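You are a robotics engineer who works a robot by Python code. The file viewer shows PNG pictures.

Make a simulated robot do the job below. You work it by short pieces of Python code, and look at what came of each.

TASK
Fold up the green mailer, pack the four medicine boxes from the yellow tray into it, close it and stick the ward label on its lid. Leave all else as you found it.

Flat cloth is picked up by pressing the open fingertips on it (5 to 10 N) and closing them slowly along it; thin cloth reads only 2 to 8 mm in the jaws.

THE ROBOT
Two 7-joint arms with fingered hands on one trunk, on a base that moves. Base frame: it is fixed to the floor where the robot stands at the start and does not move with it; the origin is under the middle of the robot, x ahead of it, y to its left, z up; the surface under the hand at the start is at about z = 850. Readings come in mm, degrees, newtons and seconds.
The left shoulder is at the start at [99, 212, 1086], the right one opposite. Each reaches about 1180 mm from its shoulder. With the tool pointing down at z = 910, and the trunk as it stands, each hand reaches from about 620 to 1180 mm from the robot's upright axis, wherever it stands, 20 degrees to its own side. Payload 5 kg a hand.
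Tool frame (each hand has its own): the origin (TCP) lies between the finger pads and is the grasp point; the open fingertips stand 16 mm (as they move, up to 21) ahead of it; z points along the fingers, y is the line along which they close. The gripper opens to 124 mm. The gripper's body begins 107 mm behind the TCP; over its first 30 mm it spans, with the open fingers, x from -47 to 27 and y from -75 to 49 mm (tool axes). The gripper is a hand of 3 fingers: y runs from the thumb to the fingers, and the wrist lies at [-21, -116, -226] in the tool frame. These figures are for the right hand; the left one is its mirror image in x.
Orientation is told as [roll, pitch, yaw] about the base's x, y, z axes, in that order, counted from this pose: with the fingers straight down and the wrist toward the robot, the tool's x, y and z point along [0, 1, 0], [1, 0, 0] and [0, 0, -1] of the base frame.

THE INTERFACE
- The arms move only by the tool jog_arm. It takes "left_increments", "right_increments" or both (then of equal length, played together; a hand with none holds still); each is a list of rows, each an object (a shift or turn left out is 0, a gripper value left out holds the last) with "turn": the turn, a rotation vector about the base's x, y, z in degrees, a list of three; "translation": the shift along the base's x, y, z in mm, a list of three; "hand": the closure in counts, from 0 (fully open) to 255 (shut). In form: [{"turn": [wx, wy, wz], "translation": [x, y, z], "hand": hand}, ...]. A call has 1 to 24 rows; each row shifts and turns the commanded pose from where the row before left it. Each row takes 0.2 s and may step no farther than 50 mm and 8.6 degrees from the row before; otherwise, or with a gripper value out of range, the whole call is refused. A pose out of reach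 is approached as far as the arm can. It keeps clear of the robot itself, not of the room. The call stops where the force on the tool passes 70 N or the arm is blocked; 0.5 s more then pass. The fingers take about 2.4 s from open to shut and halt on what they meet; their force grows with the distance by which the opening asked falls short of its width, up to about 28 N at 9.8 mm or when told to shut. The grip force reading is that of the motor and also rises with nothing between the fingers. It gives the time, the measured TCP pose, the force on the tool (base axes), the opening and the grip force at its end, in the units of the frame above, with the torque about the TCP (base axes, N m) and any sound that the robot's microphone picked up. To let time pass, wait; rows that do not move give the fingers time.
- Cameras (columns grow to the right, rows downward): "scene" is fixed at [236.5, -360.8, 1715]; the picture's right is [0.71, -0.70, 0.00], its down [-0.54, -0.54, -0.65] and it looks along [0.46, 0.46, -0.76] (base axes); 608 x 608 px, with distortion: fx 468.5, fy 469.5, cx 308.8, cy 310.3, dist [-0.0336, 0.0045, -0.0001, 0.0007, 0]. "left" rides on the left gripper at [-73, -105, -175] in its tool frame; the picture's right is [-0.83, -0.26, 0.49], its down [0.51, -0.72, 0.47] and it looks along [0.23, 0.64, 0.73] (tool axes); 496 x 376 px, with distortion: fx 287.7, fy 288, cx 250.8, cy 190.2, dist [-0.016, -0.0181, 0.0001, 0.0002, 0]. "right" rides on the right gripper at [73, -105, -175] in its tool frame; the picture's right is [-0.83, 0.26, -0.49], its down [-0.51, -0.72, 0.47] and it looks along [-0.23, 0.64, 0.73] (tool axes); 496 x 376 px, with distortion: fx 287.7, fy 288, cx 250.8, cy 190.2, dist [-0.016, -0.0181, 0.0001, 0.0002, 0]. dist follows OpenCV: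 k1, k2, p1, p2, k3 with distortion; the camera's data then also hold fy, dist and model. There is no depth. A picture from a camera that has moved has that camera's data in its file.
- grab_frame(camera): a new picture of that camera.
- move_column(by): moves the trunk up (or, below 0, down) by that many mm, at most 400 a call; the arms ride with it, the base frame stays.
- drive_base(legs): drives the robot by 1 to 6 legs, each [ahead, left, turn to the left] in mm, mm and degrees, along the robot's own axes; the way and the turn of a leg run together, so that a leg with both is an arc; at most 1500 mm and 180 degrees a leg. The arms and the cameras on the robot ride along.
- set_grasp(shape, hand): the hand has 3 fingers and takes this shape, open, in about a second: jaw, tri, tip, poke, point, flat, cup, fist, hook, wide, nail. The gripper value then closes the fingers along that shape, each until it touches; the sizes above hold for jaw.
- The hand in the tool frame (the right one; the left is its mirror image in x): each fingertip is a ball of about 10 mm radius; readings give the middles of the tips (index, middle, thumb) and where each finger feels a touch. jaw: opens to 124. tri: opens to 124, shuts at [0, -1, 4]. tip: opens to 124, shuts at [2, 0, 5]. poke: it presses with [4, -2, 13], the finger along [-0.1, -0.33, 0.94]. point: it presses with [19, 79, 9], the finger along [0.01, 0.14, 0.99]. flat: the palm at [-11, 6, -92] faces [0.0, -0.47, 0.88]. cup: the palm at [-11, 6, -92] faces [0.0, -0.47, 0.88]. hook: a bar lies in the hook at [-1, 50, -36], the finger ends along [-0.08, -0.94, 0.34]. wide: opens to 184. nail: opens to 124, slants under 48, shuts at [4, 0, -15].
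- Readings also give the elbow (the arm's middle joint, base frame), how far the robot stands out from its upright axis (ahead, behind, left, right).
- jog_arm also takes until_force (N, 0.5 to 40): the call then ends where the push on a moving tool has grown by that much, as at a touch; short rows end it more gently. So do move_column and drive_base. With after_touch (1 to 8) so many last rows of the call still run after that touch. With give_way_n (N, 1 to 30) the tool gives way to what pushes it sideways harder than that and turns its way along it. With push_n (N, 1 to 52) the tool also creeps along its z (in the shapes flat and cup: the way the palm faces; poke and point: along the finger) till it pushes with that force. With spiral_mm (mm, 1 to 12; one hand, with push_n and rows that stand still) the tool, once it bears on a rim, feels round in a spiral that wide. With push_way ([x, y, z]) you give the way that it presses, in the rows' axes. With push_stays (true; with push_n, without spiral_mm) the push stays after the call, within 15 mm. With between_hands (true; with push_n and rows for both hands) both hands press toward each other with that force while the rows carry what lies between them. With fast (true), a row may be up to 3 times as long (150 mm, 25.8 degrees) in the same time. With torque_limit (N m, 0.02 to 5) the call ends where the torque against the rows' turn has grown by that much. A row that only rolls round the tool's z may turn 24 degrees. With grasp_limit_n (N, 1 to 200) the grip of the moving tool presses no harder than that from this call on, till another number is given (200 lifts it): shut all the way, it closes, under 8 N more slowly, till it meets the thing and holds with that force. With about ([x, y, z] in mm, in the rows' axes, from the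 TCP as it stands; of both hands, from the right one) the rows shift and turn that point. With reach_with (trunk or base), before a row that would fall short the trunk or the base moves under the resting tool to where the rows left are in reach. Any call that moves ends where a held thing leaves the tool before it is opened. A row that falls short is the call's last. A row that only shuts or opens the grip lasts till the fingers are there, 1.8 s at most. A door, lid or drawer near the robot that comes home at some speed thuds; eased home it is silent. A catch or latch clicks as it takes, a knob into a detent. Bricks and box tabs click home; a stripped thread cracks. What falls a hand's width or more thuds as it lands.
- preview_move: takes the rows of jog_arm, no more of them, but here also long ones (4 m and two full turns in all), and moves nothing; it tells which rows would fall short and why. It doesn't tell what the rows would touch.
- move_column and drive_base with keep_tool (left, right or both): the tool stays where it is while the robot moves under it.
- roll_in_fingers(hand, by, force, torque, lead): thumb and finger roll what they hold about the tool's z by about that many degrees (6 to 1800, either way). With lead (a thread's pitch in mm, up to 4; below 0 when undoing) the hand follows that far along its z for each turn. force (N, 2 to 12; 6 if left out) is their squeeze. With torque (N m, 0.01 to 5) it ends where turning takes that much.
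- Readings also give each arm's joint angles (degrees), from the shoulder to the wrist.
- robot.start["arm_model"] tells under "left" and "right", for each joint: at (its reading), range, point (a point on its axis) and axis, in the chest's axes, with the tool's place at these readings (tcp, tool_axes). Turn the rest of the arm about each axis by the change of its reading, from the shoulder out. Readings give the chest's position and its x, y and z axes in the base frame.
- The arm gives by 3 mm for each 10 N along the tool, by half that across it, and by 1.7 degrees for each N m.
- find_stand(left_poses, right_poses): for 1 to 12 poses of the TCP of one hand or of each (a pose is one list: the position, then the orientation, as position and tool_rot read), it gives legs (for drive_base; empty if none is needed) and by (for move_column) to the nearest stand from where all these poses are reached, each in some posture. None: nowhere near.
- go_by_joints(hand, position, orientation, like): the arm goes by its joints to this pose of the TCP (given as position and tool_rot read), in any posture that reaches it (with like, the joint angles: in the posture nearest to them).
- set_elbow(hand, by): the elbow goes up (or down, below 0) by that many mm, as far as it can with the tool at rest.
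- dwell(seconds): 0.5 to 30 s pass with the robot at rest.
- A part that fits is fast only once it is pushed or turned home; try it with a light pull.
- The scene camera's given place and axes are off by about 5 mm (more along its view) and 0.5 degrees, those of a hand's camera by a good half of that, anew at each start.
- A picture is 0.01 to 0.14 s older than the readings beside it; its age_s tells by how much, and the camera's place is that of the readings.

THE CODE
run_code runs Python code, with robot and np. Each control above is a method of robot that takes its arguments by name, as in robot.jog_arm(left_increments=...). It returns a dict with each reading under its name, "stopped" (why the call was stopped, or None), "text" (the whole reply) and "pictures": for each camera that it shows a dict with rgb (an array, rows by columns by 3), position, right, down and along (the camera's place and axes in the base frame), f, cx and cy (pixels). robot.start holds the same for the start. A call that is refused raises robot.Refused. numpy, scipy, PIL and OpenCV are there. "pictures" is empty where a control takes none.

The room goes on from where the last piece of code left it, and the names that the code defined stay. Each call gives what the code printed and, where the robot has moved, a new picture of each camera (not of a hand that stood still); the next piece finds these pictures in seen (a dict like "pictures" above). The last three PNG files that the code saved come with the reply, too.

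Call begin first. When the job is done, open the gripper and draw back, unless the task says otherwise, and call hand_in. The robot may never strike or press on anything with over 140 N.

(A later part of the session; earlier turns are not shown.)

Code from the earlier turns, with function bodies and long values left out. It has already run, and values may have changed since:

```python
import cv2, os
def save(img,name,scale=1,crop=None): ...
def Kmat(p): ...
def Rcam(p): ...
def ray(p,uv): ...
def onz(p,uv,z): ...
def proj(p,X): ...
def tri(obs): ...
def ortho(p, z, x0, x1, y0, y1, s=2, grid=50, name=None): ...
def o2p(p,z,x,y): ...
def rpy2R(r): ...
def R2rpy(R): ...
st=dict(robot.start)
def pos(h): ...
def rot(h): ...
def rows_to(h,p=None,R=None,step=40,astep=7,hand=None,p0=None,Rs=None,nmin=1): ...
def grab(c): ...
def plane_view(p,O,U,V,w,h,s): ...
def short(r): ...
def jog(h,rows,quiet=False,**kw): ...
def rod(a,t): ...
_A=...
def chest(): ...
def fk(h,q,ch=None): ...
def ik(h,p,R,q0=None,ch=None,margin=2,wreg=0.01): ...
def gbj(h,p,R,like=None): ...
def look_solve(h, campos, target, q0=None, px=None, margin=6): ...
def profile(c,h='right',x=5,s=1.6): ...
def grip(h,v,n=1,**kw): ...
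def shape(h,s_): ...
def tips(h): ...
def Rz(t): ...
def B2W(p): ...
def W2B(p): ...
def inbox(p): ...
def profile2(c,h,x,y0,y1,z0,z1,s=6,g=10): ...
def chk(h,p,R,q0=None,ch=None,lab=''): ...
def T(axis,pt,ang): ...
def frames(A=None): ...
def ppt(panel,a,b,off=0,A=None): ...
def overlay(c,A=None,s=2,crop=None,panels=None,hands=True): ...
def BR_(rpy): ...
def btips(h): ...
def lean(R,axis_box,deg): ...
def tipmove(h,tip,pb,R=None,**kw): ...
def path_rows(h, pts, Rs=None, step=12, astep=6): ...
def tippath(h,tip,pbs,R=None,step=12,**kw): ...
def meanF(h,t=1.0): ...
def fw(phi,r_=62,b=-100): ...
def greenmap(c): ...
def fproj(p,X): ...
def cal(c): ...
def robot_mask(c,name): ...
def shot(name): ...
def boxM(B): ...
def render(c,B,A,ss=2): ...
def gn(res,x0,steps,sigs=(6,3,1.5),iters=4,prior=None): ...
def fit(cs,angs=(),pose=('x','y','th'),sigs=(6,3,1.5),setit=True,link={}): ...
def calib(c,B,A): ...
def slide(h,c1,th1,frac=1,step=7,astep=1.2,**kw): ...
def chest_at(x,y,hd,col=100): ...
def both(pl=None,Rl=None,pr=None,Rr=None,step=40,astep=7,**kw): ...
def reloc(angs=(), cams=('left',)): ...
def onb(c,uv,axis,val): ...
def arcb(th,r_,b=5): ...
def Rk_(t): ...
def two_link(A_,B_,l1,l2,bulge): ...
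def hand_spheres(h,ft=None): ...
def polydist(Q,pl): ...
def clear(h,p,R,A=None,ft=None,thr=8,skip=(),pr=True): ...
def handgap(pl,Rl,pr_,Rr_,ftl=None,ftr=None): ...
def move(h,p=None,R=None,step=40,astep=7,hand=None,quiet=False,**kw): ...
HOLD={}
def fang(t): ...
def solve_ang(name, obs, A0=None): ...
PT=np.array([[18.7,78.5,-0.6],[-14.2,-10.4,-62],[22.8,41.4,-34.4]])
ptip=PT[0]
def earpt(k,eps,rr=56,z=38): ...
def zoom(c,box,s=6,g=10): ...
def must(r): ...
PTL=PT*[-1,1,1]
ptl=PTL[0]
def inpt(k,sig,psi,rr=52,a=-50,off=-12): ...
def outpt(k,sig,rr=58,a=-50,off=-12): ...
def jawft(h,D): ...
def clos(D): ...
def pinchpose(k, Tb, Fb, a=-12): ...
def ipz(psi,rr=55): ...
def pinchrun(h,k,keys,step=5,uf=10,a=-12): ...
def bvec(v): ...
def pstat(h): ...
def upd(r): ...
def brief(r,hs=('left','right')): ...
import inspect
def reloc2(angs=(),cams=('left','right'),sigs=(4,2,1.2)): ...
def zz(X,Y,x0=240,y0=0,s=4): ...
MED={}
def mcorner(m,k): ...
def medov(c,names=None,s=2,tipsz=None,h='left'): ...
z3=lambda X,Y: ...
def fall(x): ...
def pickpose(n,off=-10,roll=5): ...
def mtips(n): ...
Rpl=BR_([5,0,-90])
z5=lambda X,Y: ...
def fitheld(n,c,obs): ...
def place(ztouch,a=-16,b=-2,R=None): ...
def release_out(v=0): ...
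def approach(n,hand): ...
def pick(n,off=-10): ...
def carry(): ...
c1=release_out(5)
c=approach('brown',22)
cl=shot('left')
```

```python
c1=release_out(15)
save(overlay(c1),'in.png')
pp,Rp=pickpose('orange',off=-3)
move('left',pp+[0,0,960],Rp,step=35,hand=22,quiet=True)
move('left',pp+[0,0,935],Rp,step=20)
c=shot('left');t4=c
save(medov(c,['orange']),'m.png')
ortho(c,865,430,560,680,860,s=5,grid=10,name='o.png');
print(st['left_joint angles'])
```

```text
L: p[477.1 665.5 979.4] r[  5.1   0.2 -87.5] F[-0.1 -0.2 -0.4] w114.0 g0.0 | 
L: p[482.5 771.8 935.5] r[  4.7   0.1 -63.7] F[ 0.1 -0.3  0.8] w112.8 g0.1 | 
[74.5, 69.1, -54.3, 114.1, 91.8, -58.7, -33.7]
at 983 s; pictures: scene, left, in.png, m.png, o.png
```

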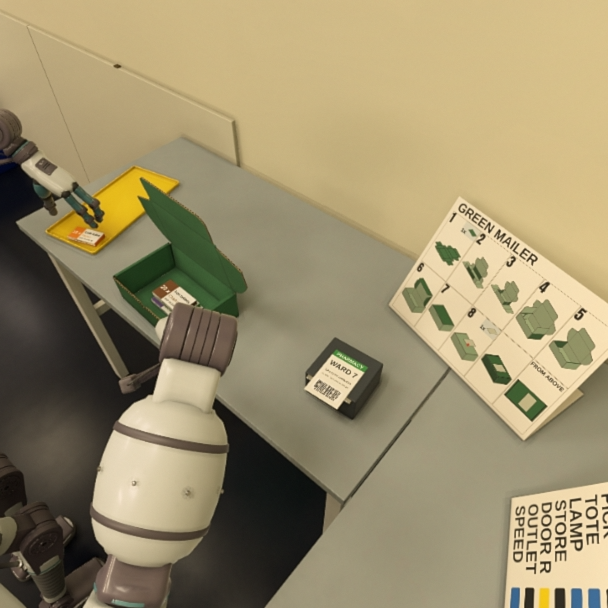

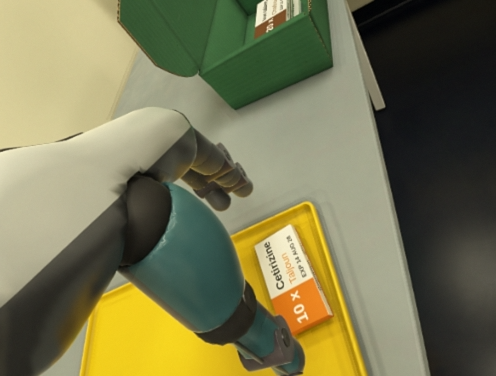

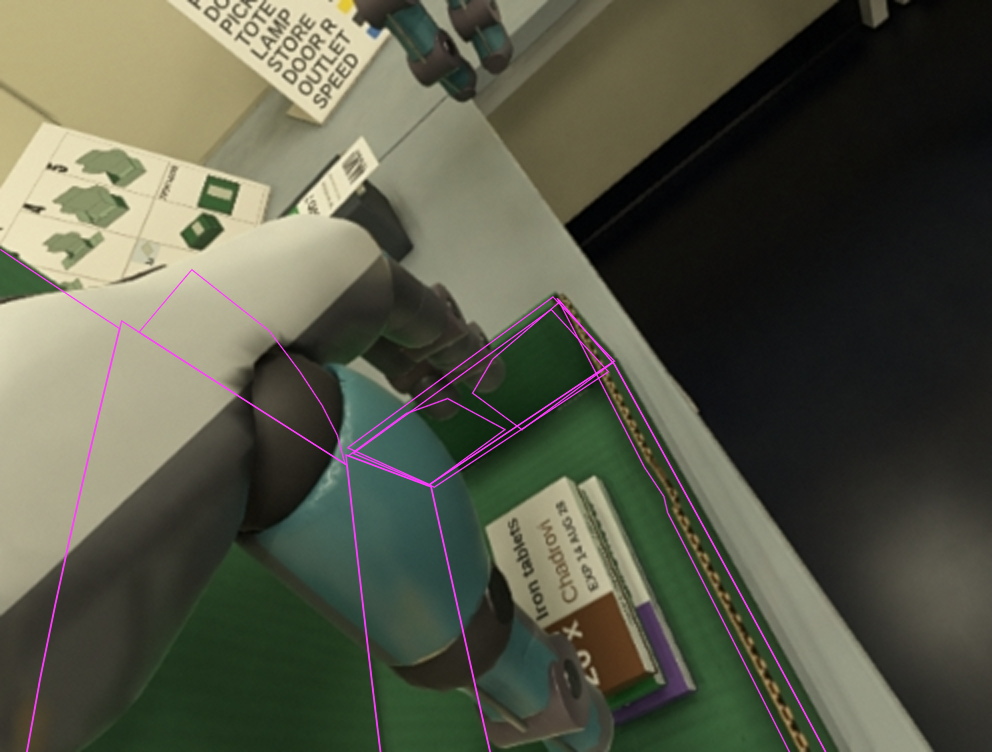

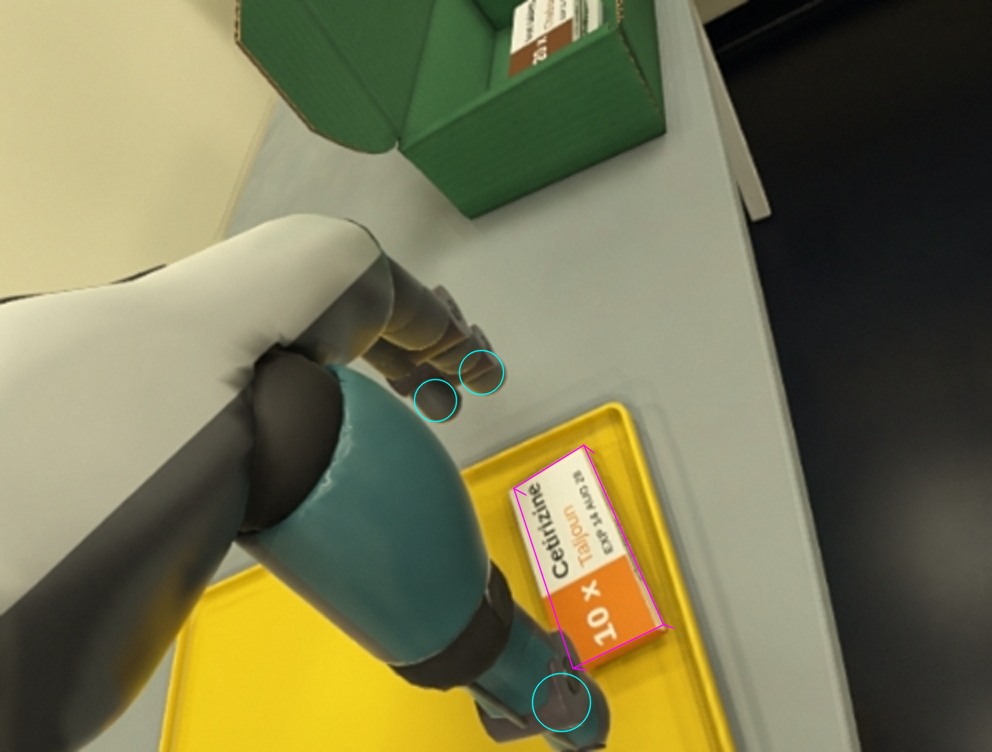

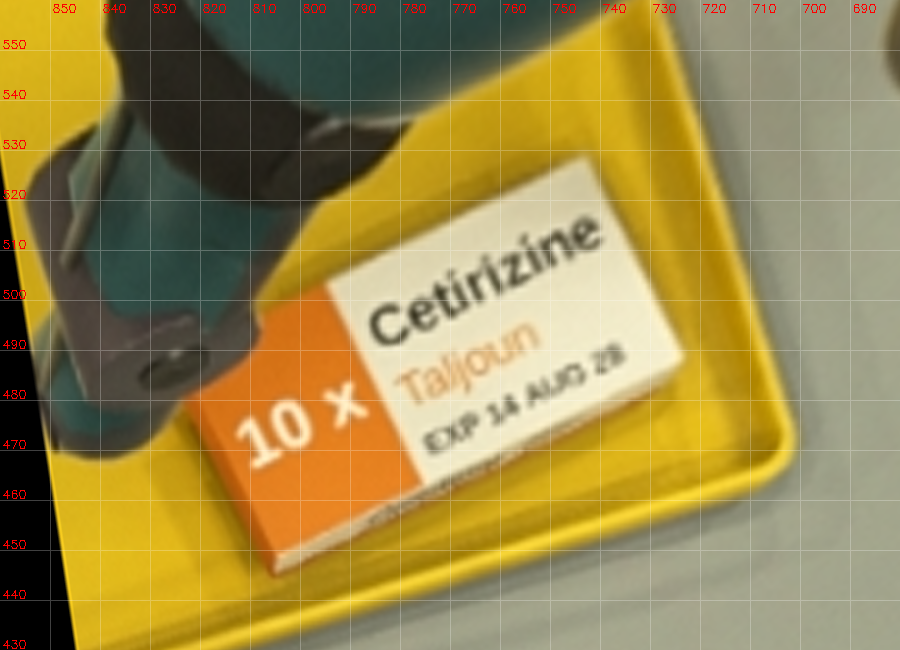

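```python
MED['orange'][:5]=[488.8,774,26.2,45,91]
m=MED['orange'];v_=Rz(m[2])@np.array([0,1,0.])
pp,Rp=pickpose('orange',off=-4)
grip('left',45,2)
ft=np.array(st['left_fingertips']);yf=ft[:2,1].mean();print(ft)
p0=pp+v_*(0.9+yf-53.5)
move('left',p0+[0,0,890],Rp,step=15)
print(mtips('orange'))
r=move('left',p0+[0,0,877],Rp,step=2.5,until_force=1.2)
print(mtips('orange'),st.get('left_touch'))
if not r['stopped']:
    r=move('left',p0+v_*9+[0,0,867],Rp,step=2,until_force=1.5)
    print(mtips('orange'),st.get('left_touch'))
c=shot('left');save(medov(c,['orange']),'m.png')
```

```text
[[ -7.8  60.2   5.2]
 [ 16.3  60.9   5. ]
 [ -0.3 -61.9   3.6]]
L: p[481.8 777.9 890.5] r[  5.2   0.3 -63.8] F[ 0.2  1.2 -0.2] w104.1 g0.1 | 
[[-11.9, -53.6, 31.2], [12.1, -54.3, 33.6], [-4.5, 68.5, 34.1]]
L: p[481.8 778.6 877.6] r[  5.4   0.  -63.8] F[-0.7  0.3  0.8] w104.1 g0.1 | 
[[-11.9, -53.7, 18.3], [12.4, -53.7, 21.0], [-4.2, 69.1, 20.9]] None
L: p[479.6 784.2 870.7] r[  4.8  -0.3 -63.7] F[0.2 0.2 0.3] w104.1 g0.0 Tx-- |  STOP:stopped in row 7 (left hand): the force on the tool changed by as much as was asked; the c
[[-11.4, -47.7, 11.8], [11.3, -47.9, 14.8], [-3.9, 75.1, 13.6]] [[-13.2, 68.2, 14.5], None, None]
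at 991 s; pictures: scene, left, m.png
```

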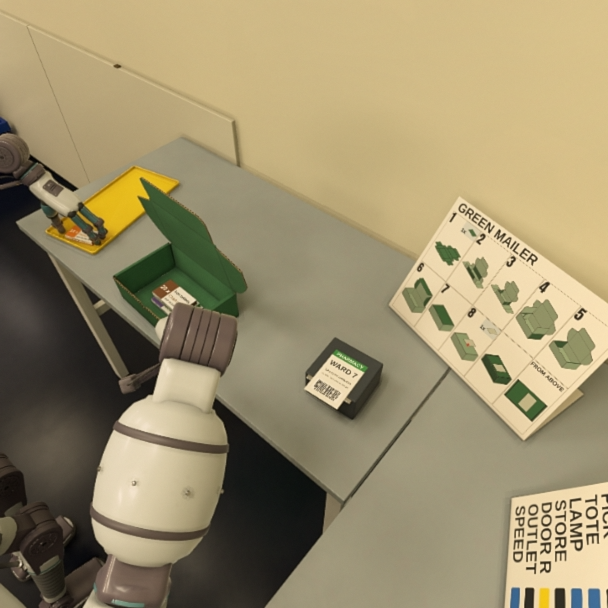

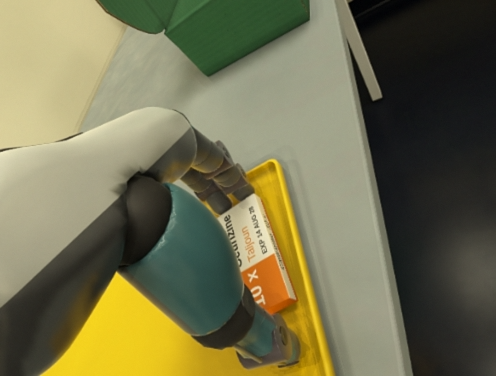

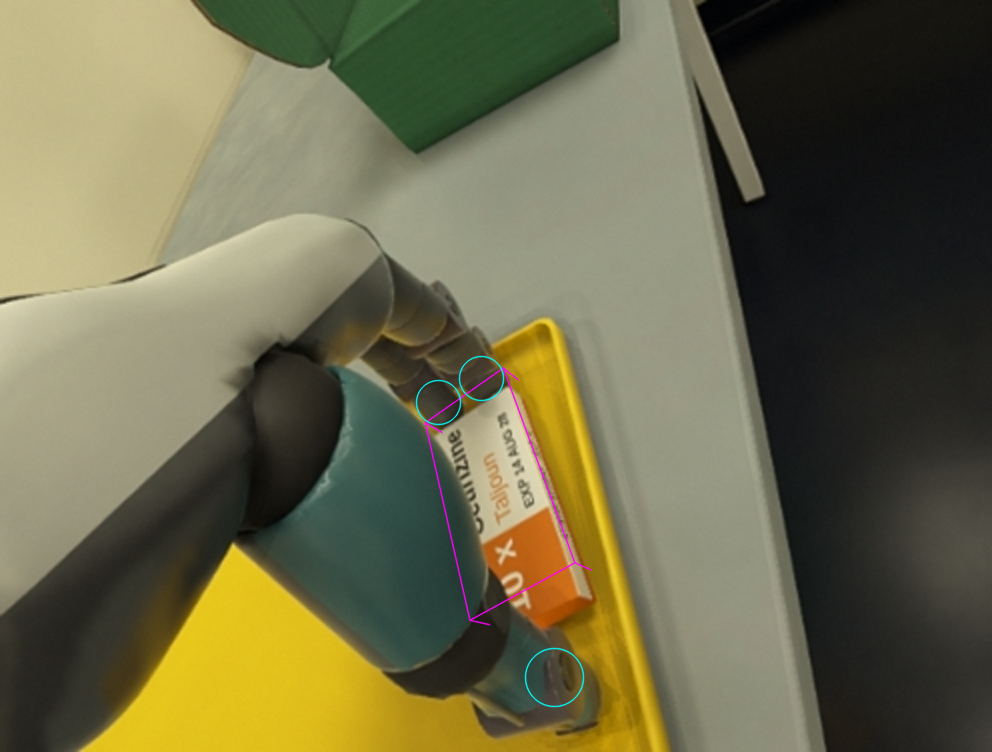

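```python
r=move('left',pos('left')+v_*1.5,Rp,step=2,quiet=True)
r=jog('left',[{}]*3,push_n=3,push_way=[0,0,-1],quiet=True)
r=jog('left',[{'hand':255}]+[{}]*3,push_n=3,push_way=[0,0,-1],grasp_limit_n=8)
print(mtips('orange'),st.get('left_touch'),st['left_width'],st['left_grasp_force'])
HOLD['left']=True
r=jog('left',[{'translation':[0,0,4]}]*3+[{'translation':[0,0,8]}]*2)
assert abs(st['left_width']-87)<7 and not r['stopped']
carry()
cl=shot('left');save(overlay(cl),'ol.png')
clear('left',B2W([-18,-2,57]),Rpl,thr=25);
```

```text
L: p[479.1 784.1 870.7] r[  4.6  -0.3 -63.7] F[-0.1 -0.6  4.8] w88.7 g7.3 Txxx | 
[[-11.9, -37.6, 12.4], [11.7, -38.4, 14.7], [-3.9, 69.6, 12.7]] [[-11.1, 53.1, 13.7], [16.2, 43.2, 5.4], [0.6, -46.8, 3.6]] 88.7 7.3
L: p[478.8 785.  896.6] r[  4.9   0.2 -63.7] F[-0.1 -0.2  0.4] w85.4 g8.3 Txxx | 
L: p[499.7 385.9 974.4] r[  5.   -0.1 -87.7] F[-0.2  0.3 -0.5] w85.0 g8.1 Txxx | 
85.0 [[-8.1, 41.3, 5.1], [16.4, 42.0, 4.9], [0.0, -46.7, 3.6]]
left [-18.  -2.  57.] {'tuck:wrist': 7, 'tuck:root': 22}
at 1005 s; pictures: scene, left, ol.png
```

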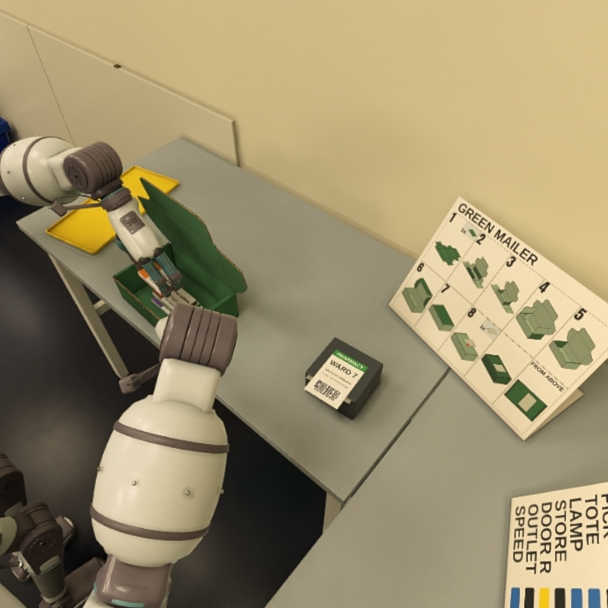

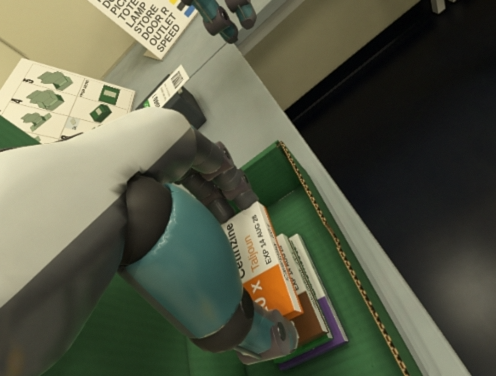

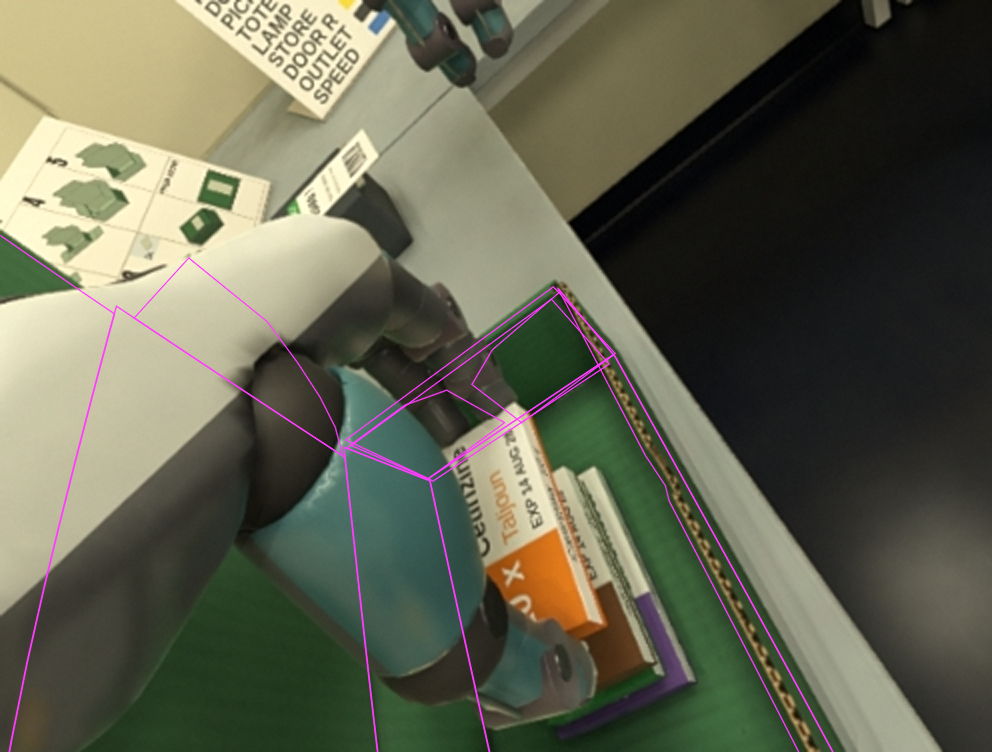

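```python
place(59,a=-18,b=-3,R=BR_([6,0,-90]))
assert 53<W2B(pos('left'))[2]<65
HOLD['left']=False
grip('left',40,3)
p=W2B(pos('left'))
move('left',B2W(p+[-5,0,20]),Rpl,step=8,quiet=True)
move('left',B2W([-40,p[1],130]),Rpl,step=20,quiet=True)
c1=shot('left')
move('left',B2W([-70,260,190]),BR_([15,0,-85]),step=35)
sc,cc=reloc2(['lid'])
save(overlay(c1),'in.png');save(overlay(cc[0]),'ol.png');save(overlay(cc[1]),'or.png')
```

```text
L: p[513.7 383.  909.4] r[  5.8  -0.3 -87.6] F[0.2 0.1 0.6] w85.0 g7.8 Txxx |  STOP:stopped in row 7 (left hand): the force on the tool changed by as much as was asked; the c
   F [ 0.  -0.1  1.3] tcp [-19.6  -3.4  59.4] tips [[-27.0, -52.0, 54.0], [-5.0, -54.0, 56.0], [-20.0, 53.0, 55.0]] g 8.0 w 85.0
[[-8.2, 42.5, 5.4], [16.1, 42.1, 5.2], [-0.1, -46.2, 3.4]]
L: p[ 454.3  642.4 1040.4] r[ 15.2   0.  -82.9] F[0.2 0.9 0.1] w103.8 g0.1 | 
fit {'x': 532.9, 'y': 388.0, 'th': 1.8, 'lid': 12.7} 3464.0
fit {'x': 531.8, 'y': 385.5, 'th': 2.2} 1694.9
OD {'d': array([ 6.6, 12. ,  0. ]), 'th': np.float64(0.6176680638422074)}
at 1020 s; pictures: scene, left, in.png, ol.png, or.png
```

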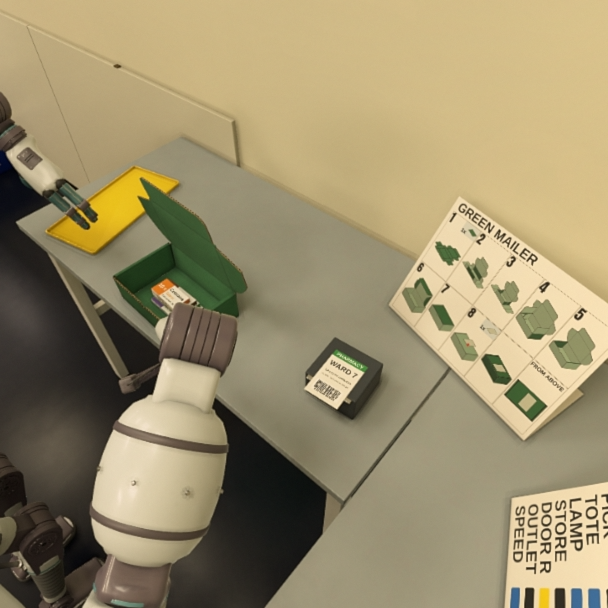

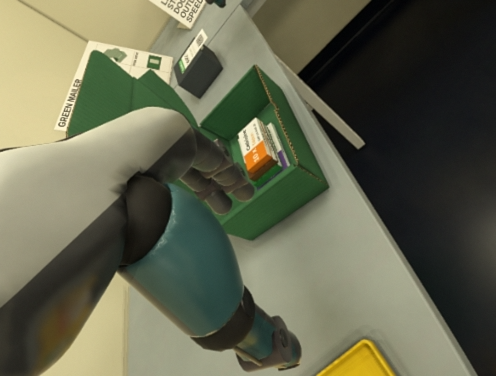

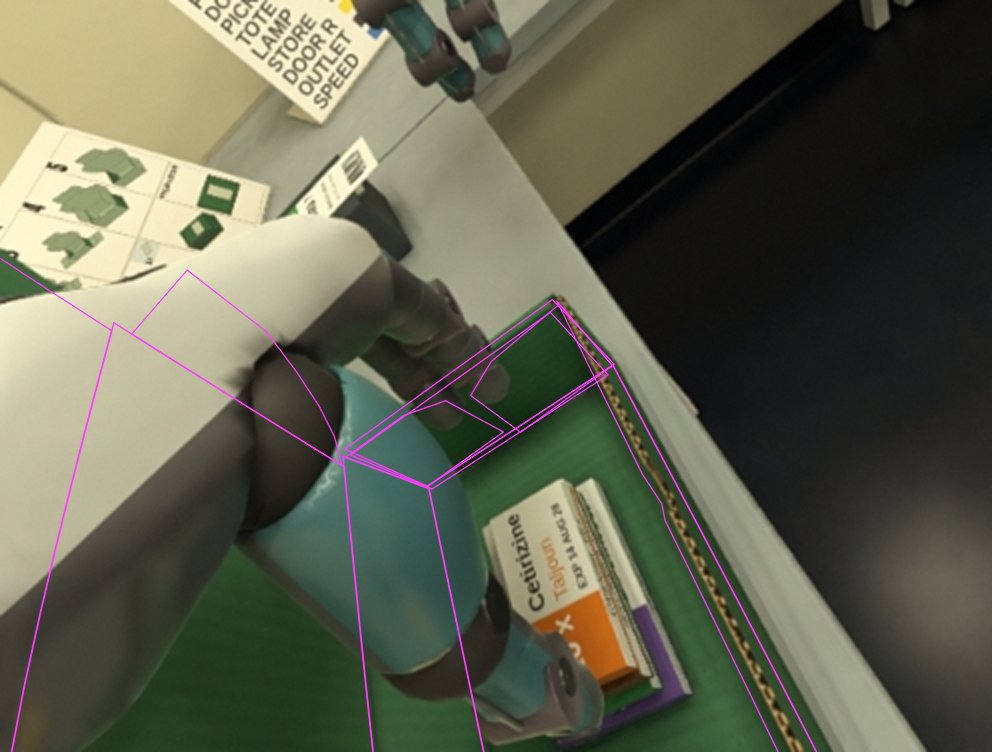

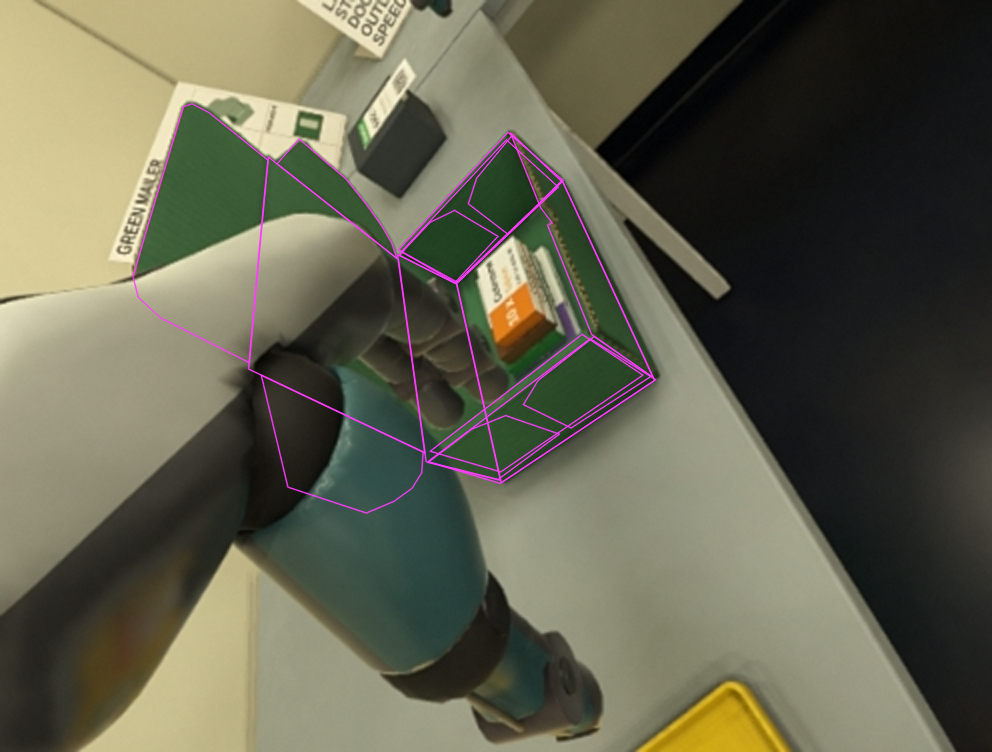

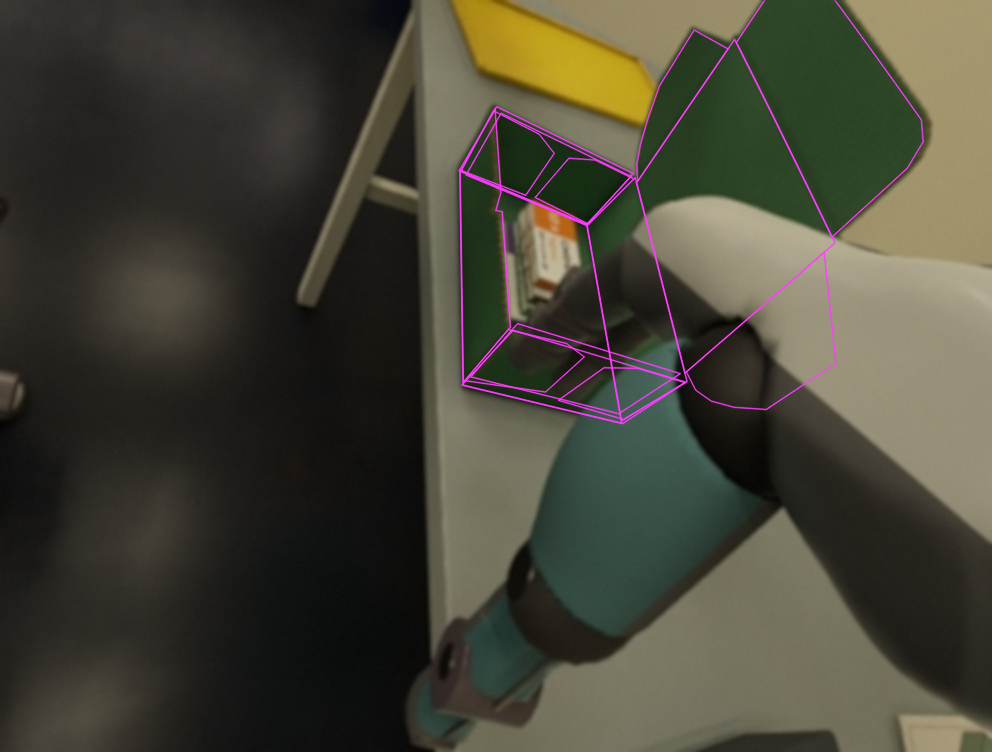

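```python
_shot0=shot
def shot(name):
    c=_shot0(name)
    X=np.array([B2W([a,b,z]) for a in(-46,38) for b in(-63,63) for z in(3,58)])
    Xc=(X-c['position'])@Rcam(c).T
    if (Xc[:,2]>20).all() and (np.hypot(Xc[:,0],Xc[:,1])<1.5*Xc[:,2]).all():
        hull=cv2.convexHull(proj(c,X).astype(np.float32)).astype(np.int32);mk=np.ones(c['mask'].shape,np.uint8);cv2.fillConvexPoly(mk,hull,0);c['mask']=c['mask']*mk
    return c
print(PT,PTL,ptip if 'ptip' in globals() else None,ptl)
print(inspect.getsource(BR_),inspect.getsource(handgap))
print(_A['left'][5],_A['right'][5])
def RP(h,yaw,pitch,roll=0):
    s=1 if h=='right' else -1
    return BR_([-s*roll,pitch,s*yaw])
for base in [(-140,365,2),(-200,362,2)]:
    ch=chest_at(*base,col=180);print(base)
    for h,s,tp in (('right',-1,ptip),('left',1,ptl)):
        R=RP(h,90,0,22);chk(h,B2W([0,0,18]),R,ch=ch,lab='hold')
        for yaw,pit in((75,-25),(65,-35)):
            R=RP(h,yaw,pit)
            for pb in ([88,s*157,120],[40,s*120,115]):
                chk(h,B2W(pb)-R@tp,R,ch=ch,lab='flap')
```

```text
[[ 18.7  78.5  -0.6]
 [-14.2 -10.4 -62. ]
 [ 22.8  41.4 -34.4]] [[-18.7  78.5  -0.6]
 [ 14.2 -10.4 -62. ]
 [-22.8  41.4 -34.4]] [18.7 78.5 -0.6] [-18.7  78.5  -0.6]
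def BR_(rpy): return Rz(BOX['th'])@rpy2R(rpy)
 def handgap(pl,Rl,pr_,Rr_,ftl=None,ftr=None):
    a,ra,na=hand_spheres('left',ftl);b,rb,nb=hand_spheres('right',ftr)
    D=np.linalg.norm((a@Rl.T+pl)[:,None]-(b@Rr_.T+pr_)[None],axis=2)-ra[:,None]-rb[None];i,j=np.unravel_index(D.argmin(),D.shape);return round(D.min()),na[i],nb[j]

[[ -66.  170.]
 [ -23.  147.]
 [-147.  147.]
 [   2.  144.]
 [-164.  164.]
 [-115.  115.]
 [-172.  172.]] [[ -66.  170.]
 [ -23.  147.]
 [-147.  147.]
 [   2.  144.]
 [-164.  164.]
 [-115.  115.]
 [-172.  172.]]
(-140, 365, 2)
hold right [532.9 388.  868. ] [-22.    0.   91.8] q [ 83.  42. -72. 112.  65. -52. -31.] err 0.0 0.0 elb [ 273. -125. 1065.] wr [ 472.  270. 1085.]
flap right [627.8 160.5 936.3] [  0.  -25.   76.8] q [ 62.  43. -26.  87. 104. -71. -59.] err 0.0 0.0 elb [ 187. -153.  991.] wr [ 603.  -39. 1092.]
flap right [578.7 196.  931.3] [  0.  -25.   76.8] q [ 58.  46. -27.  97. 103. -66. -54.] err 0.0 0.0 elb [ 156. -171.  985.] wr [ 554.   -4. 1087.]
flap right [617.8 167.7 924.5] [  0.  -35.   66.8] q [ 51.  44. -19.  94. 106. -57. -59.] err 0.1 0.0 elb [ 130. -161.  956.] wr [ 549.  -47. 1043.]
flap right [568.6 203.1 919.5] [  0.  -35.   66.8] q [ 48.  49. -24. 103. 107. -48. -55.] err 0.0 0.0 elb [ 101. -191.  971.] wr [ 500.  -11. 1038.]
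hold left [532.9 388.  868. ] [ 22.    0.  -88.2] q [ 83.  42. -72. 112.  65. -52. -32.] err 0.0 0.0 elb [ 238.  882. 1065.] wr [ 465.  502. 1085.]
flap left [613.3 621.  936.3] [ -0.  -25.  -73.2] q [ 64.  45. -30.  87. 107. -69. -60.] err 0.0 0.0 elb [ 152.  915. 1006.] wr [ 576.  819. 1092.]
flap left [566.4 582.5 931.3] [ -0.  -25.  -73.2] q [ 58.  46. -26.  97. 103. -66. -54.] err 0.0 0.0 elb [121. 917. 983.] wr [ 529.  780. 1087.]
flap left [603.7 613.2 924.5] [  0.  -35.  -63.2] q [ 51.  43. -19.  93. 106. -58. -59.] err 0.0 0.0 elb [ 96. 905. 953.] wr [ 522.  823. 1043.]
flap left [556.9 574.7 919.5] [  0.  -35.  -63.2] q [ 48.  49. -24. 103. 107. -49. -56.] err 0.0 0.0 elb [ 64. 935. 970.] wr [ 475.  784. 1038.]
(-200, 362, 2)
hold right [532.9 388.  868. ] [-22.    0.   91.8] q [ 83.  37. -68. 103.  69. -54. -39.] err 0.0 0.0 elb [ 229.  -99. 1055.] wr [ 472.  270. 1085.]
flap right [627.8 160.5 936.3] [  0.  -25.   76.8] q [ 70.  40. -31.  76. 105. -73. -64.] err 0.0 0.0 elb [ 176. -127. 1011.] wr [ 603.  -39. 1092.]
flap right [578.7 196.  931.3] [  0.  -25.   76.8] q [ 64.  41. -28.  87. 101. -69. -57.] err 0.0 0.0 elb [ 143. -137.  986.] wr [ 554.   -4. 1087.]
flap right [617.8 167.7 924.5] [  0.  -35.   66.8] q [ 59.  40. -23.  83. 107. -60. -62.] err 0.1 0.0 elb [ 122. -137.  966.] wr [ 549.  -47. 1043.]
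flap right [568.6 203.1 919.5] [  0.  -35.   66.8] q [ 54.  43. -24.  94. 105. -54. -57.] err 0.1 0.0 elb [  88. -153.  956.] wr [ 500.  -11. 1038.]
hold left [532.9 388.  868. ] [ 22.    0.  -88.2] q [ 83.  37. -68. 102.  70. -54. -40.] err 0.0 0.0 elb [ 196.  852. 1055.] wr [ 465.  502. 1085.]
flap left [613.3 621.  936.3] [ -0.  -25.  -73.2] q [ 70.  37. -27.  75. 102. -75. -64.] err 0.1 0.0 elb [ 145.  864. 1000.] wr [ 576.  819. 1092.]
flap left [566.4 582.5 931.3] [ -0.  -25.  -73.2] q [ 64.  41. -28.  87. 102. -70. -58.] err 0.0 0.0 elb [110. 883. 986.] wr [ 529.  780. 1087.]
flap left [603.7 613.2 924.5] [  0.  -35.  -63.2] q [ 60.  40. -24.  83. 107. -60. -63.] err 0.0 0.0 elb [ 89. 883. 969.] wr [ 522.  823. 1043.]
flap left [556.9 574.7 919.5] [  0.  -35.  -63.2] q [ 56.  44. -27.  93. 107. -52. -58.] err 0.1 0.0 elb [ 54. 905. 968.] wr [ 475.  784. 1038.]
at 1020 s; pictures: none, as the robot has not moved
```

```python
r=upd(robot.drive_base(legs=[[-74,-72,-2.9]],keep_tool='both'));brief(r)
print(st['robot x, y, heading'],st['left_joint angles'],st['right_joint angles'],st['chest position'])
grip('left',0,2,grasp_limit_n=200)
shape('right','point')
sc,cc=reloc2(['lid'])
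print(st['right_fingertips'])
save(overlay(sc,s=4,crop=(90,160,270,340)),'os.png');save(overlay(cc[0]),'ol.png');save(overlay(cc[1]),'or.png')
```

```text
L: p[ 453.5  643.6 1038.8] r[ 15.   -0.2 -82.6] F[ 0.3 -0.4 -0.7] w103.8 g0.0 | R: p[ 398.7  102.1 1019.1] r[ 0.3 -0.1 71.3] F[ 0.3 -0.5 -0.4] w115.2 g0.1 | 
[-185.6, 363.6, 1.8] [81.4, 65.6, -48.6, 114.2, 97.3, -67.8, -48.1] [53.4, 55.8, -13.2, 119.3, 89.9, -87.8, -27.8] [-141.7, 364.6, 1270.9]
fit {'x': 532.0, 'y': 388.9, 'th': 1.9, 'lid': 12.7} 544.2
fit {'x': 533.0, 'y': 388.2, 'th': 1.7} 1249.6
OD {'d': array([ 5.6, 12.9,  0. ]), 'th': np.float64(0.8184082499771979)}
[[19.1, 80.2, -0.3], [-13.9, -8.9, -66.1], [22.7, 41.0, -33.7]]
at 1027 s; pictures: scene, right, left, os.png, ol.png, or.png
```

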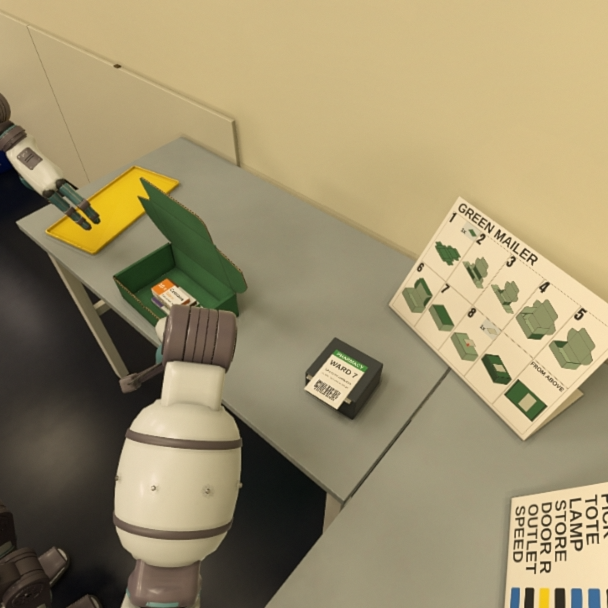

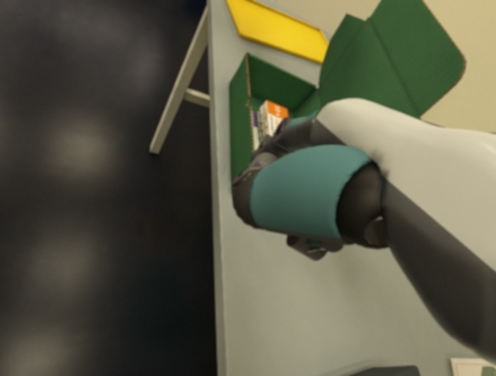

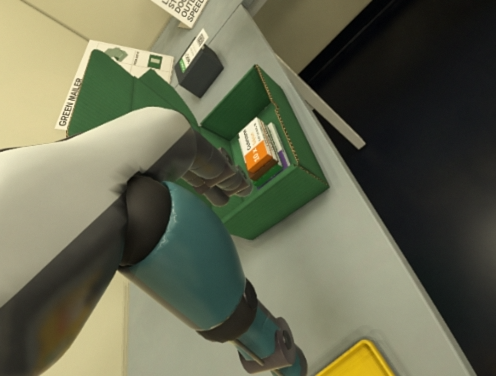

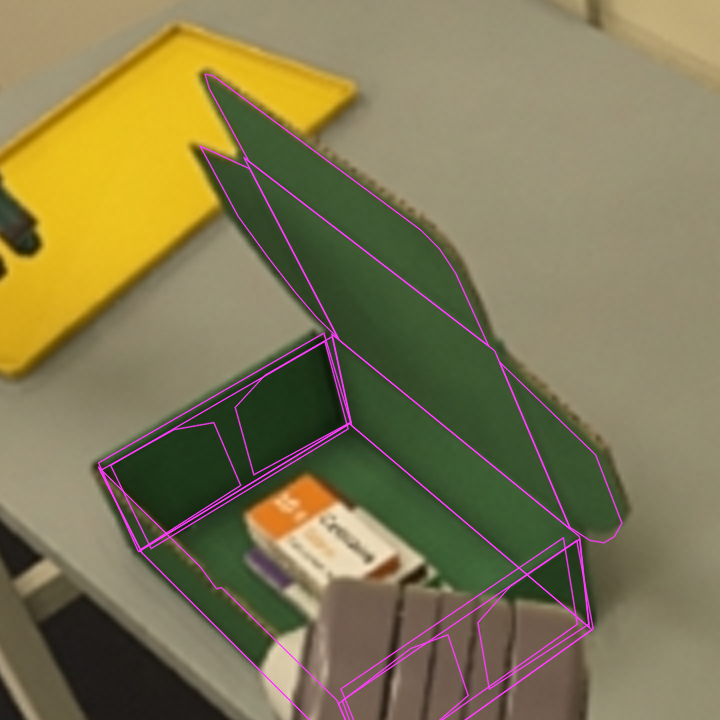

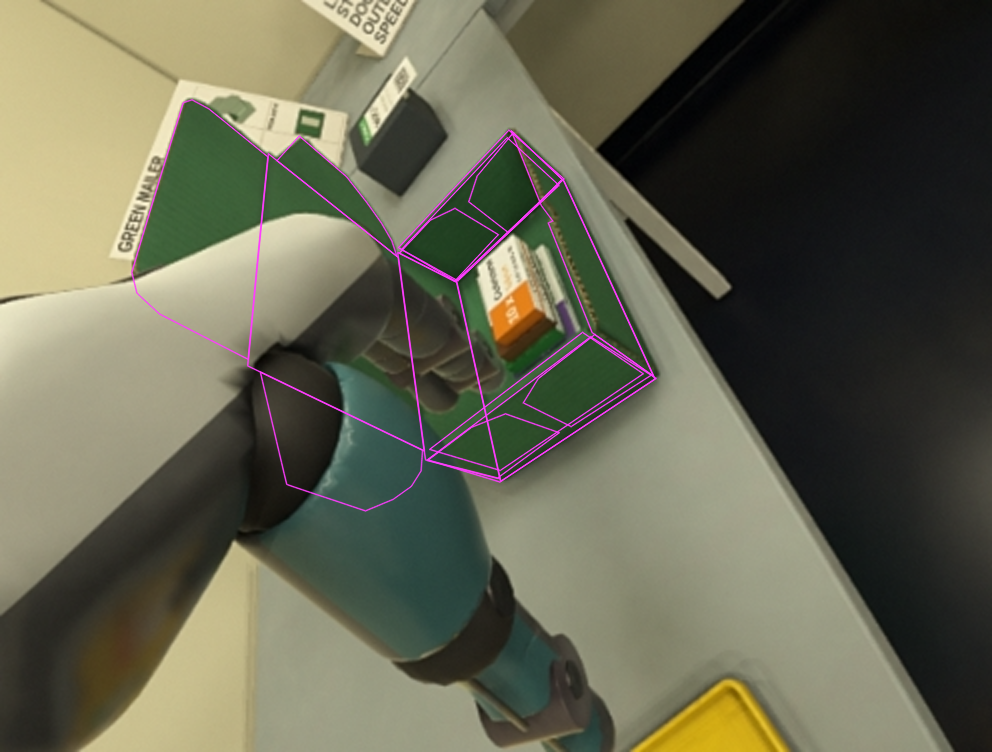

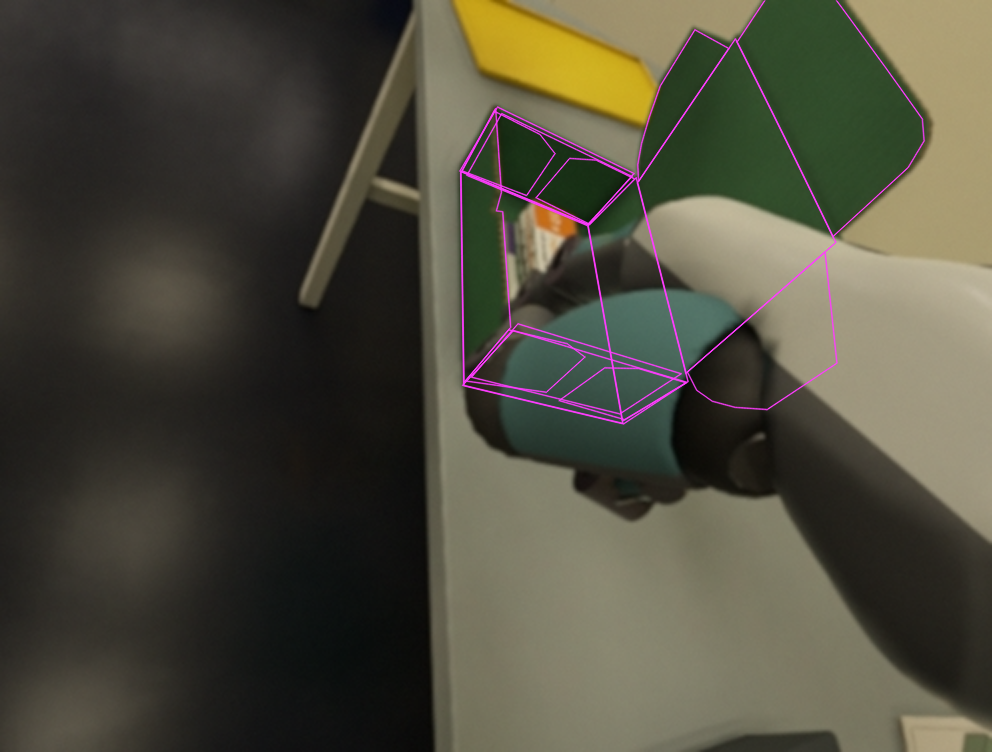

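```python
Rh=RP('left',90,0,16)
for pb in [(-55,150,130),(-45,0,120),(-20,0,70),(0,0,18)]: clear('left',B2W(pb),Rh,thr=20)
move('left',B2W([-55,120,135]),Rh,step=30,quiet=True)
move('left',B2W([-42,0,120]),Rh,step=30,quiet=True)
move('left',B2W([-15,0,62]),Rh,step=20,quiet=True)
move('left',B2W([0,0,34]),Rh,step=12)
r=move('left',B2W([0,0,12]),Rh,step=3,until_force=4)
pstat('left');print(st.get('left_touch'))
```

```text
left [-55. 150. 130.] {}
left [-45.  -0. 120.] {}
left [-20.   0.  70.] {}
left [ 0.  0. 18.] {'base:thumbT': 2, 'base:middleT': 4, 'base:indexT': -2, 'table:thumbT': 5, 'table:middleT': 7, 'table:indexT': 1}
L: p[531.9 389.  884.6] r[ 16.   -0.1 -88.2] F[0.5 0.3 0.5] w122.5 g0.1 | 
L: p[531.  388.  866.8] r[ 16.   -0.1 -88.1] F[ 0.4 -0.7  1.2] w115.8 g0.1 Tx-- |  STOP:stopped in row 8 (left hand): the force on the tool changed by as much as was asked; the c
   F [-0.6 -1.2  2.4] tcp [-0.9 -0.7 16.9] tips [[-8.0, -72.0, 10.0], [16.0, -73.0, 17.0], [-0.0, 72.0, 14.0]] g 0.0 w 116.7
[[-11.2, 67.8, 8.6], None, [-3.6, -51.0, -36.6]]
at 1037 s; pictures: scene, right, left
```

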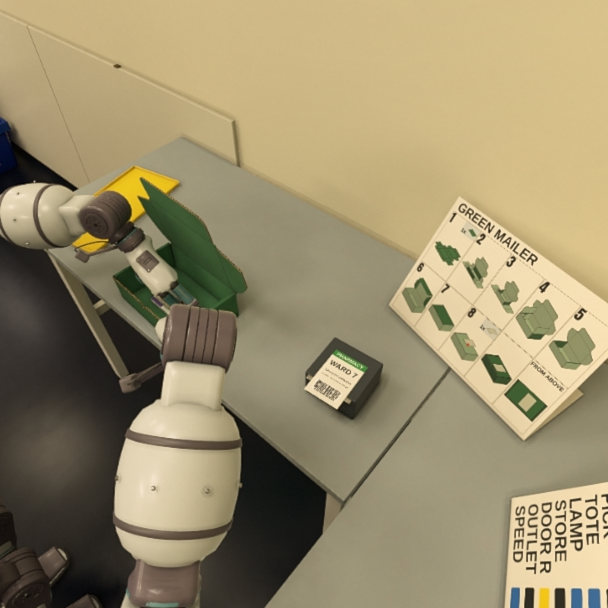

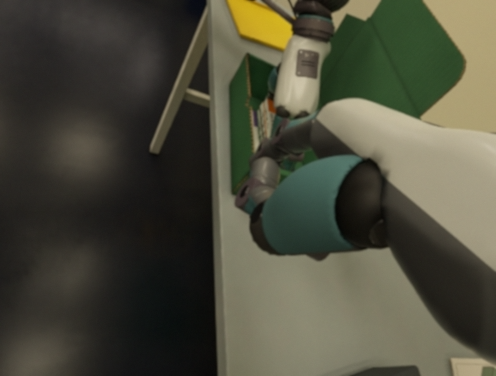

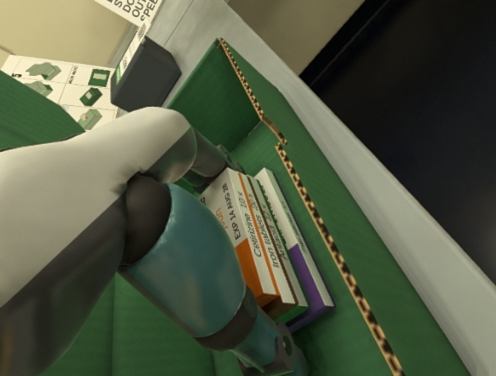

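```python
c=shot('left');save(zoom(c,(180,130,370,376),s=4,g=20),'z.png')
print(st['left_touch'],st['left_fingertips'])
```

```text
[[-11.2, 67.8, 8.6], None, [-3.6, -51.0, -36.6]] [[-9.1, 71.6, 4.3], [16.0, 72.3, 4.9], [-0.1, -72.8, 2.5]]
at 1038 s; pictures: z.png
```

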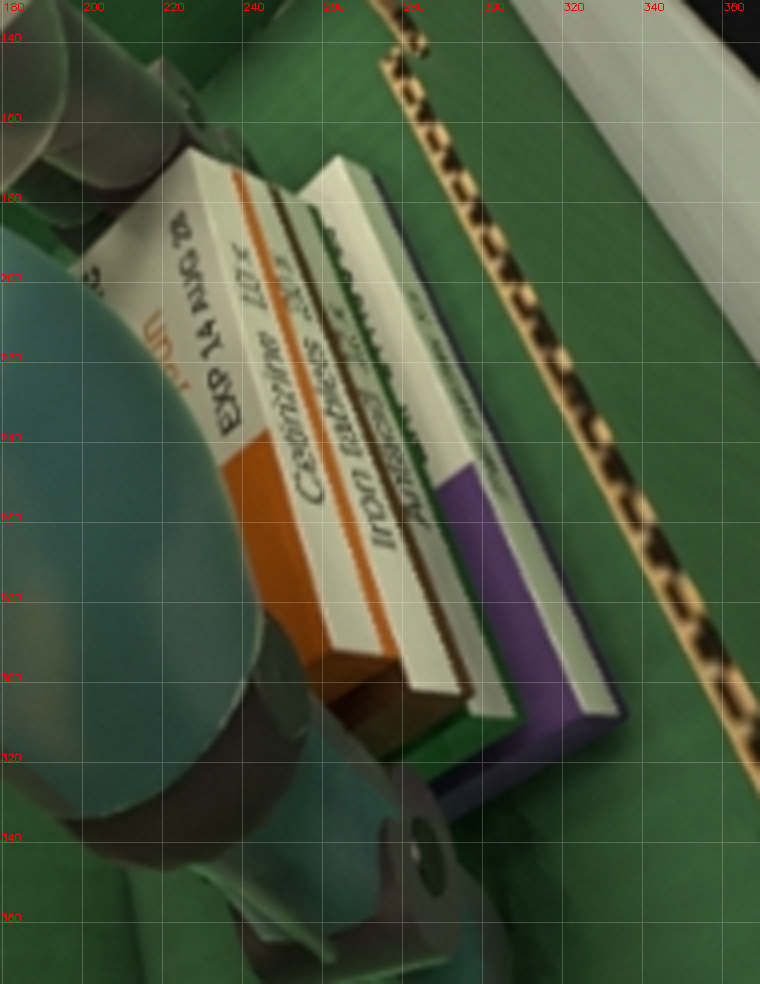

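```python
r=jog('left',[{}]*8,push_n=18,push_way=[0,0,-1],push_stays=True)
print(btips('left').round(1).tolist(),st.get('left_touch'))
Rf=RP('right',75,-25)
ptip=np.array([19,79.5,-0.4])
def fpt(side,s,w,d,off=-12,lid=None):
    A={'d'+side:d};
    if lid is not None: A['lid']=lid
    return ppt('d'+side,156+s,(1 if side=='l' else -1)*(115+w),off,A)
p1=fpt('r',43,41,0,-24);print(p1)
way=[[20,-260,170],[105,-240,150],p1+[4,0,8],p1]
for pb in way: clear('right',B2W(pb)-Rf@ptip,Rf,thr=20)
for pb in way: tipmove('right',ptip,pb,Rf,step=30)
print(st['right_joint angles'],st['right_elbow'])
```

```text
L: p[531.5 389.3 864.3] r[ 16.4  -0.5 -87.9] F[ 1.3  2.6 17.9] w115.7 g0.1 Tx-x | 
[[-7.0, -71.7, 8.9], [16.5, -71.8, 14.7], [-0.9, 71.4, 11.3]] [[-11.5, 74.9, 10.4], None, [-5.1, -78.7, 11.5]]
[ 100.7 -156.   124.6]
right [  20. -334.  136.] {}
right [ 105. -314.  116.] {}
right [ 104. -230.   99.] {'dr:thumbT': 13, 'dr:indexT': 16, 'dr:index': 16}
right [ 100. -230.   91.] {'dr:thumbT': 12, 'dr:indexT': 11, 'dr:index': 12}
R: p[564.9  55.8 983.2] r[  0.1 -24.9  76.8] F[ 0.2  0.2 -0.7] w118.8 g0.0 | 
R: p[646.5  77.8 967.8] r[  0.1 -24.8  76.8] F[0.1 0.1 0.7] w118.8 g0.0 | 
R: p[644.1 162.6 948.4] r[ -0.3 -25.1  77. ] F[0. 0. 0.] w118.8 g0.0 | 
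R: p[641.2 160.3 941.1] r[  0.5 -25.1  76.7] F[-0.2  0.7  0. ] w118.8 g0.1 | 
[67.1, 31.6, -17.3, 74.1, 93.7, -81.6, -62.6] [193.0, -77.2, 977.5]
at 1046 s; pictures: scene, right, left
```

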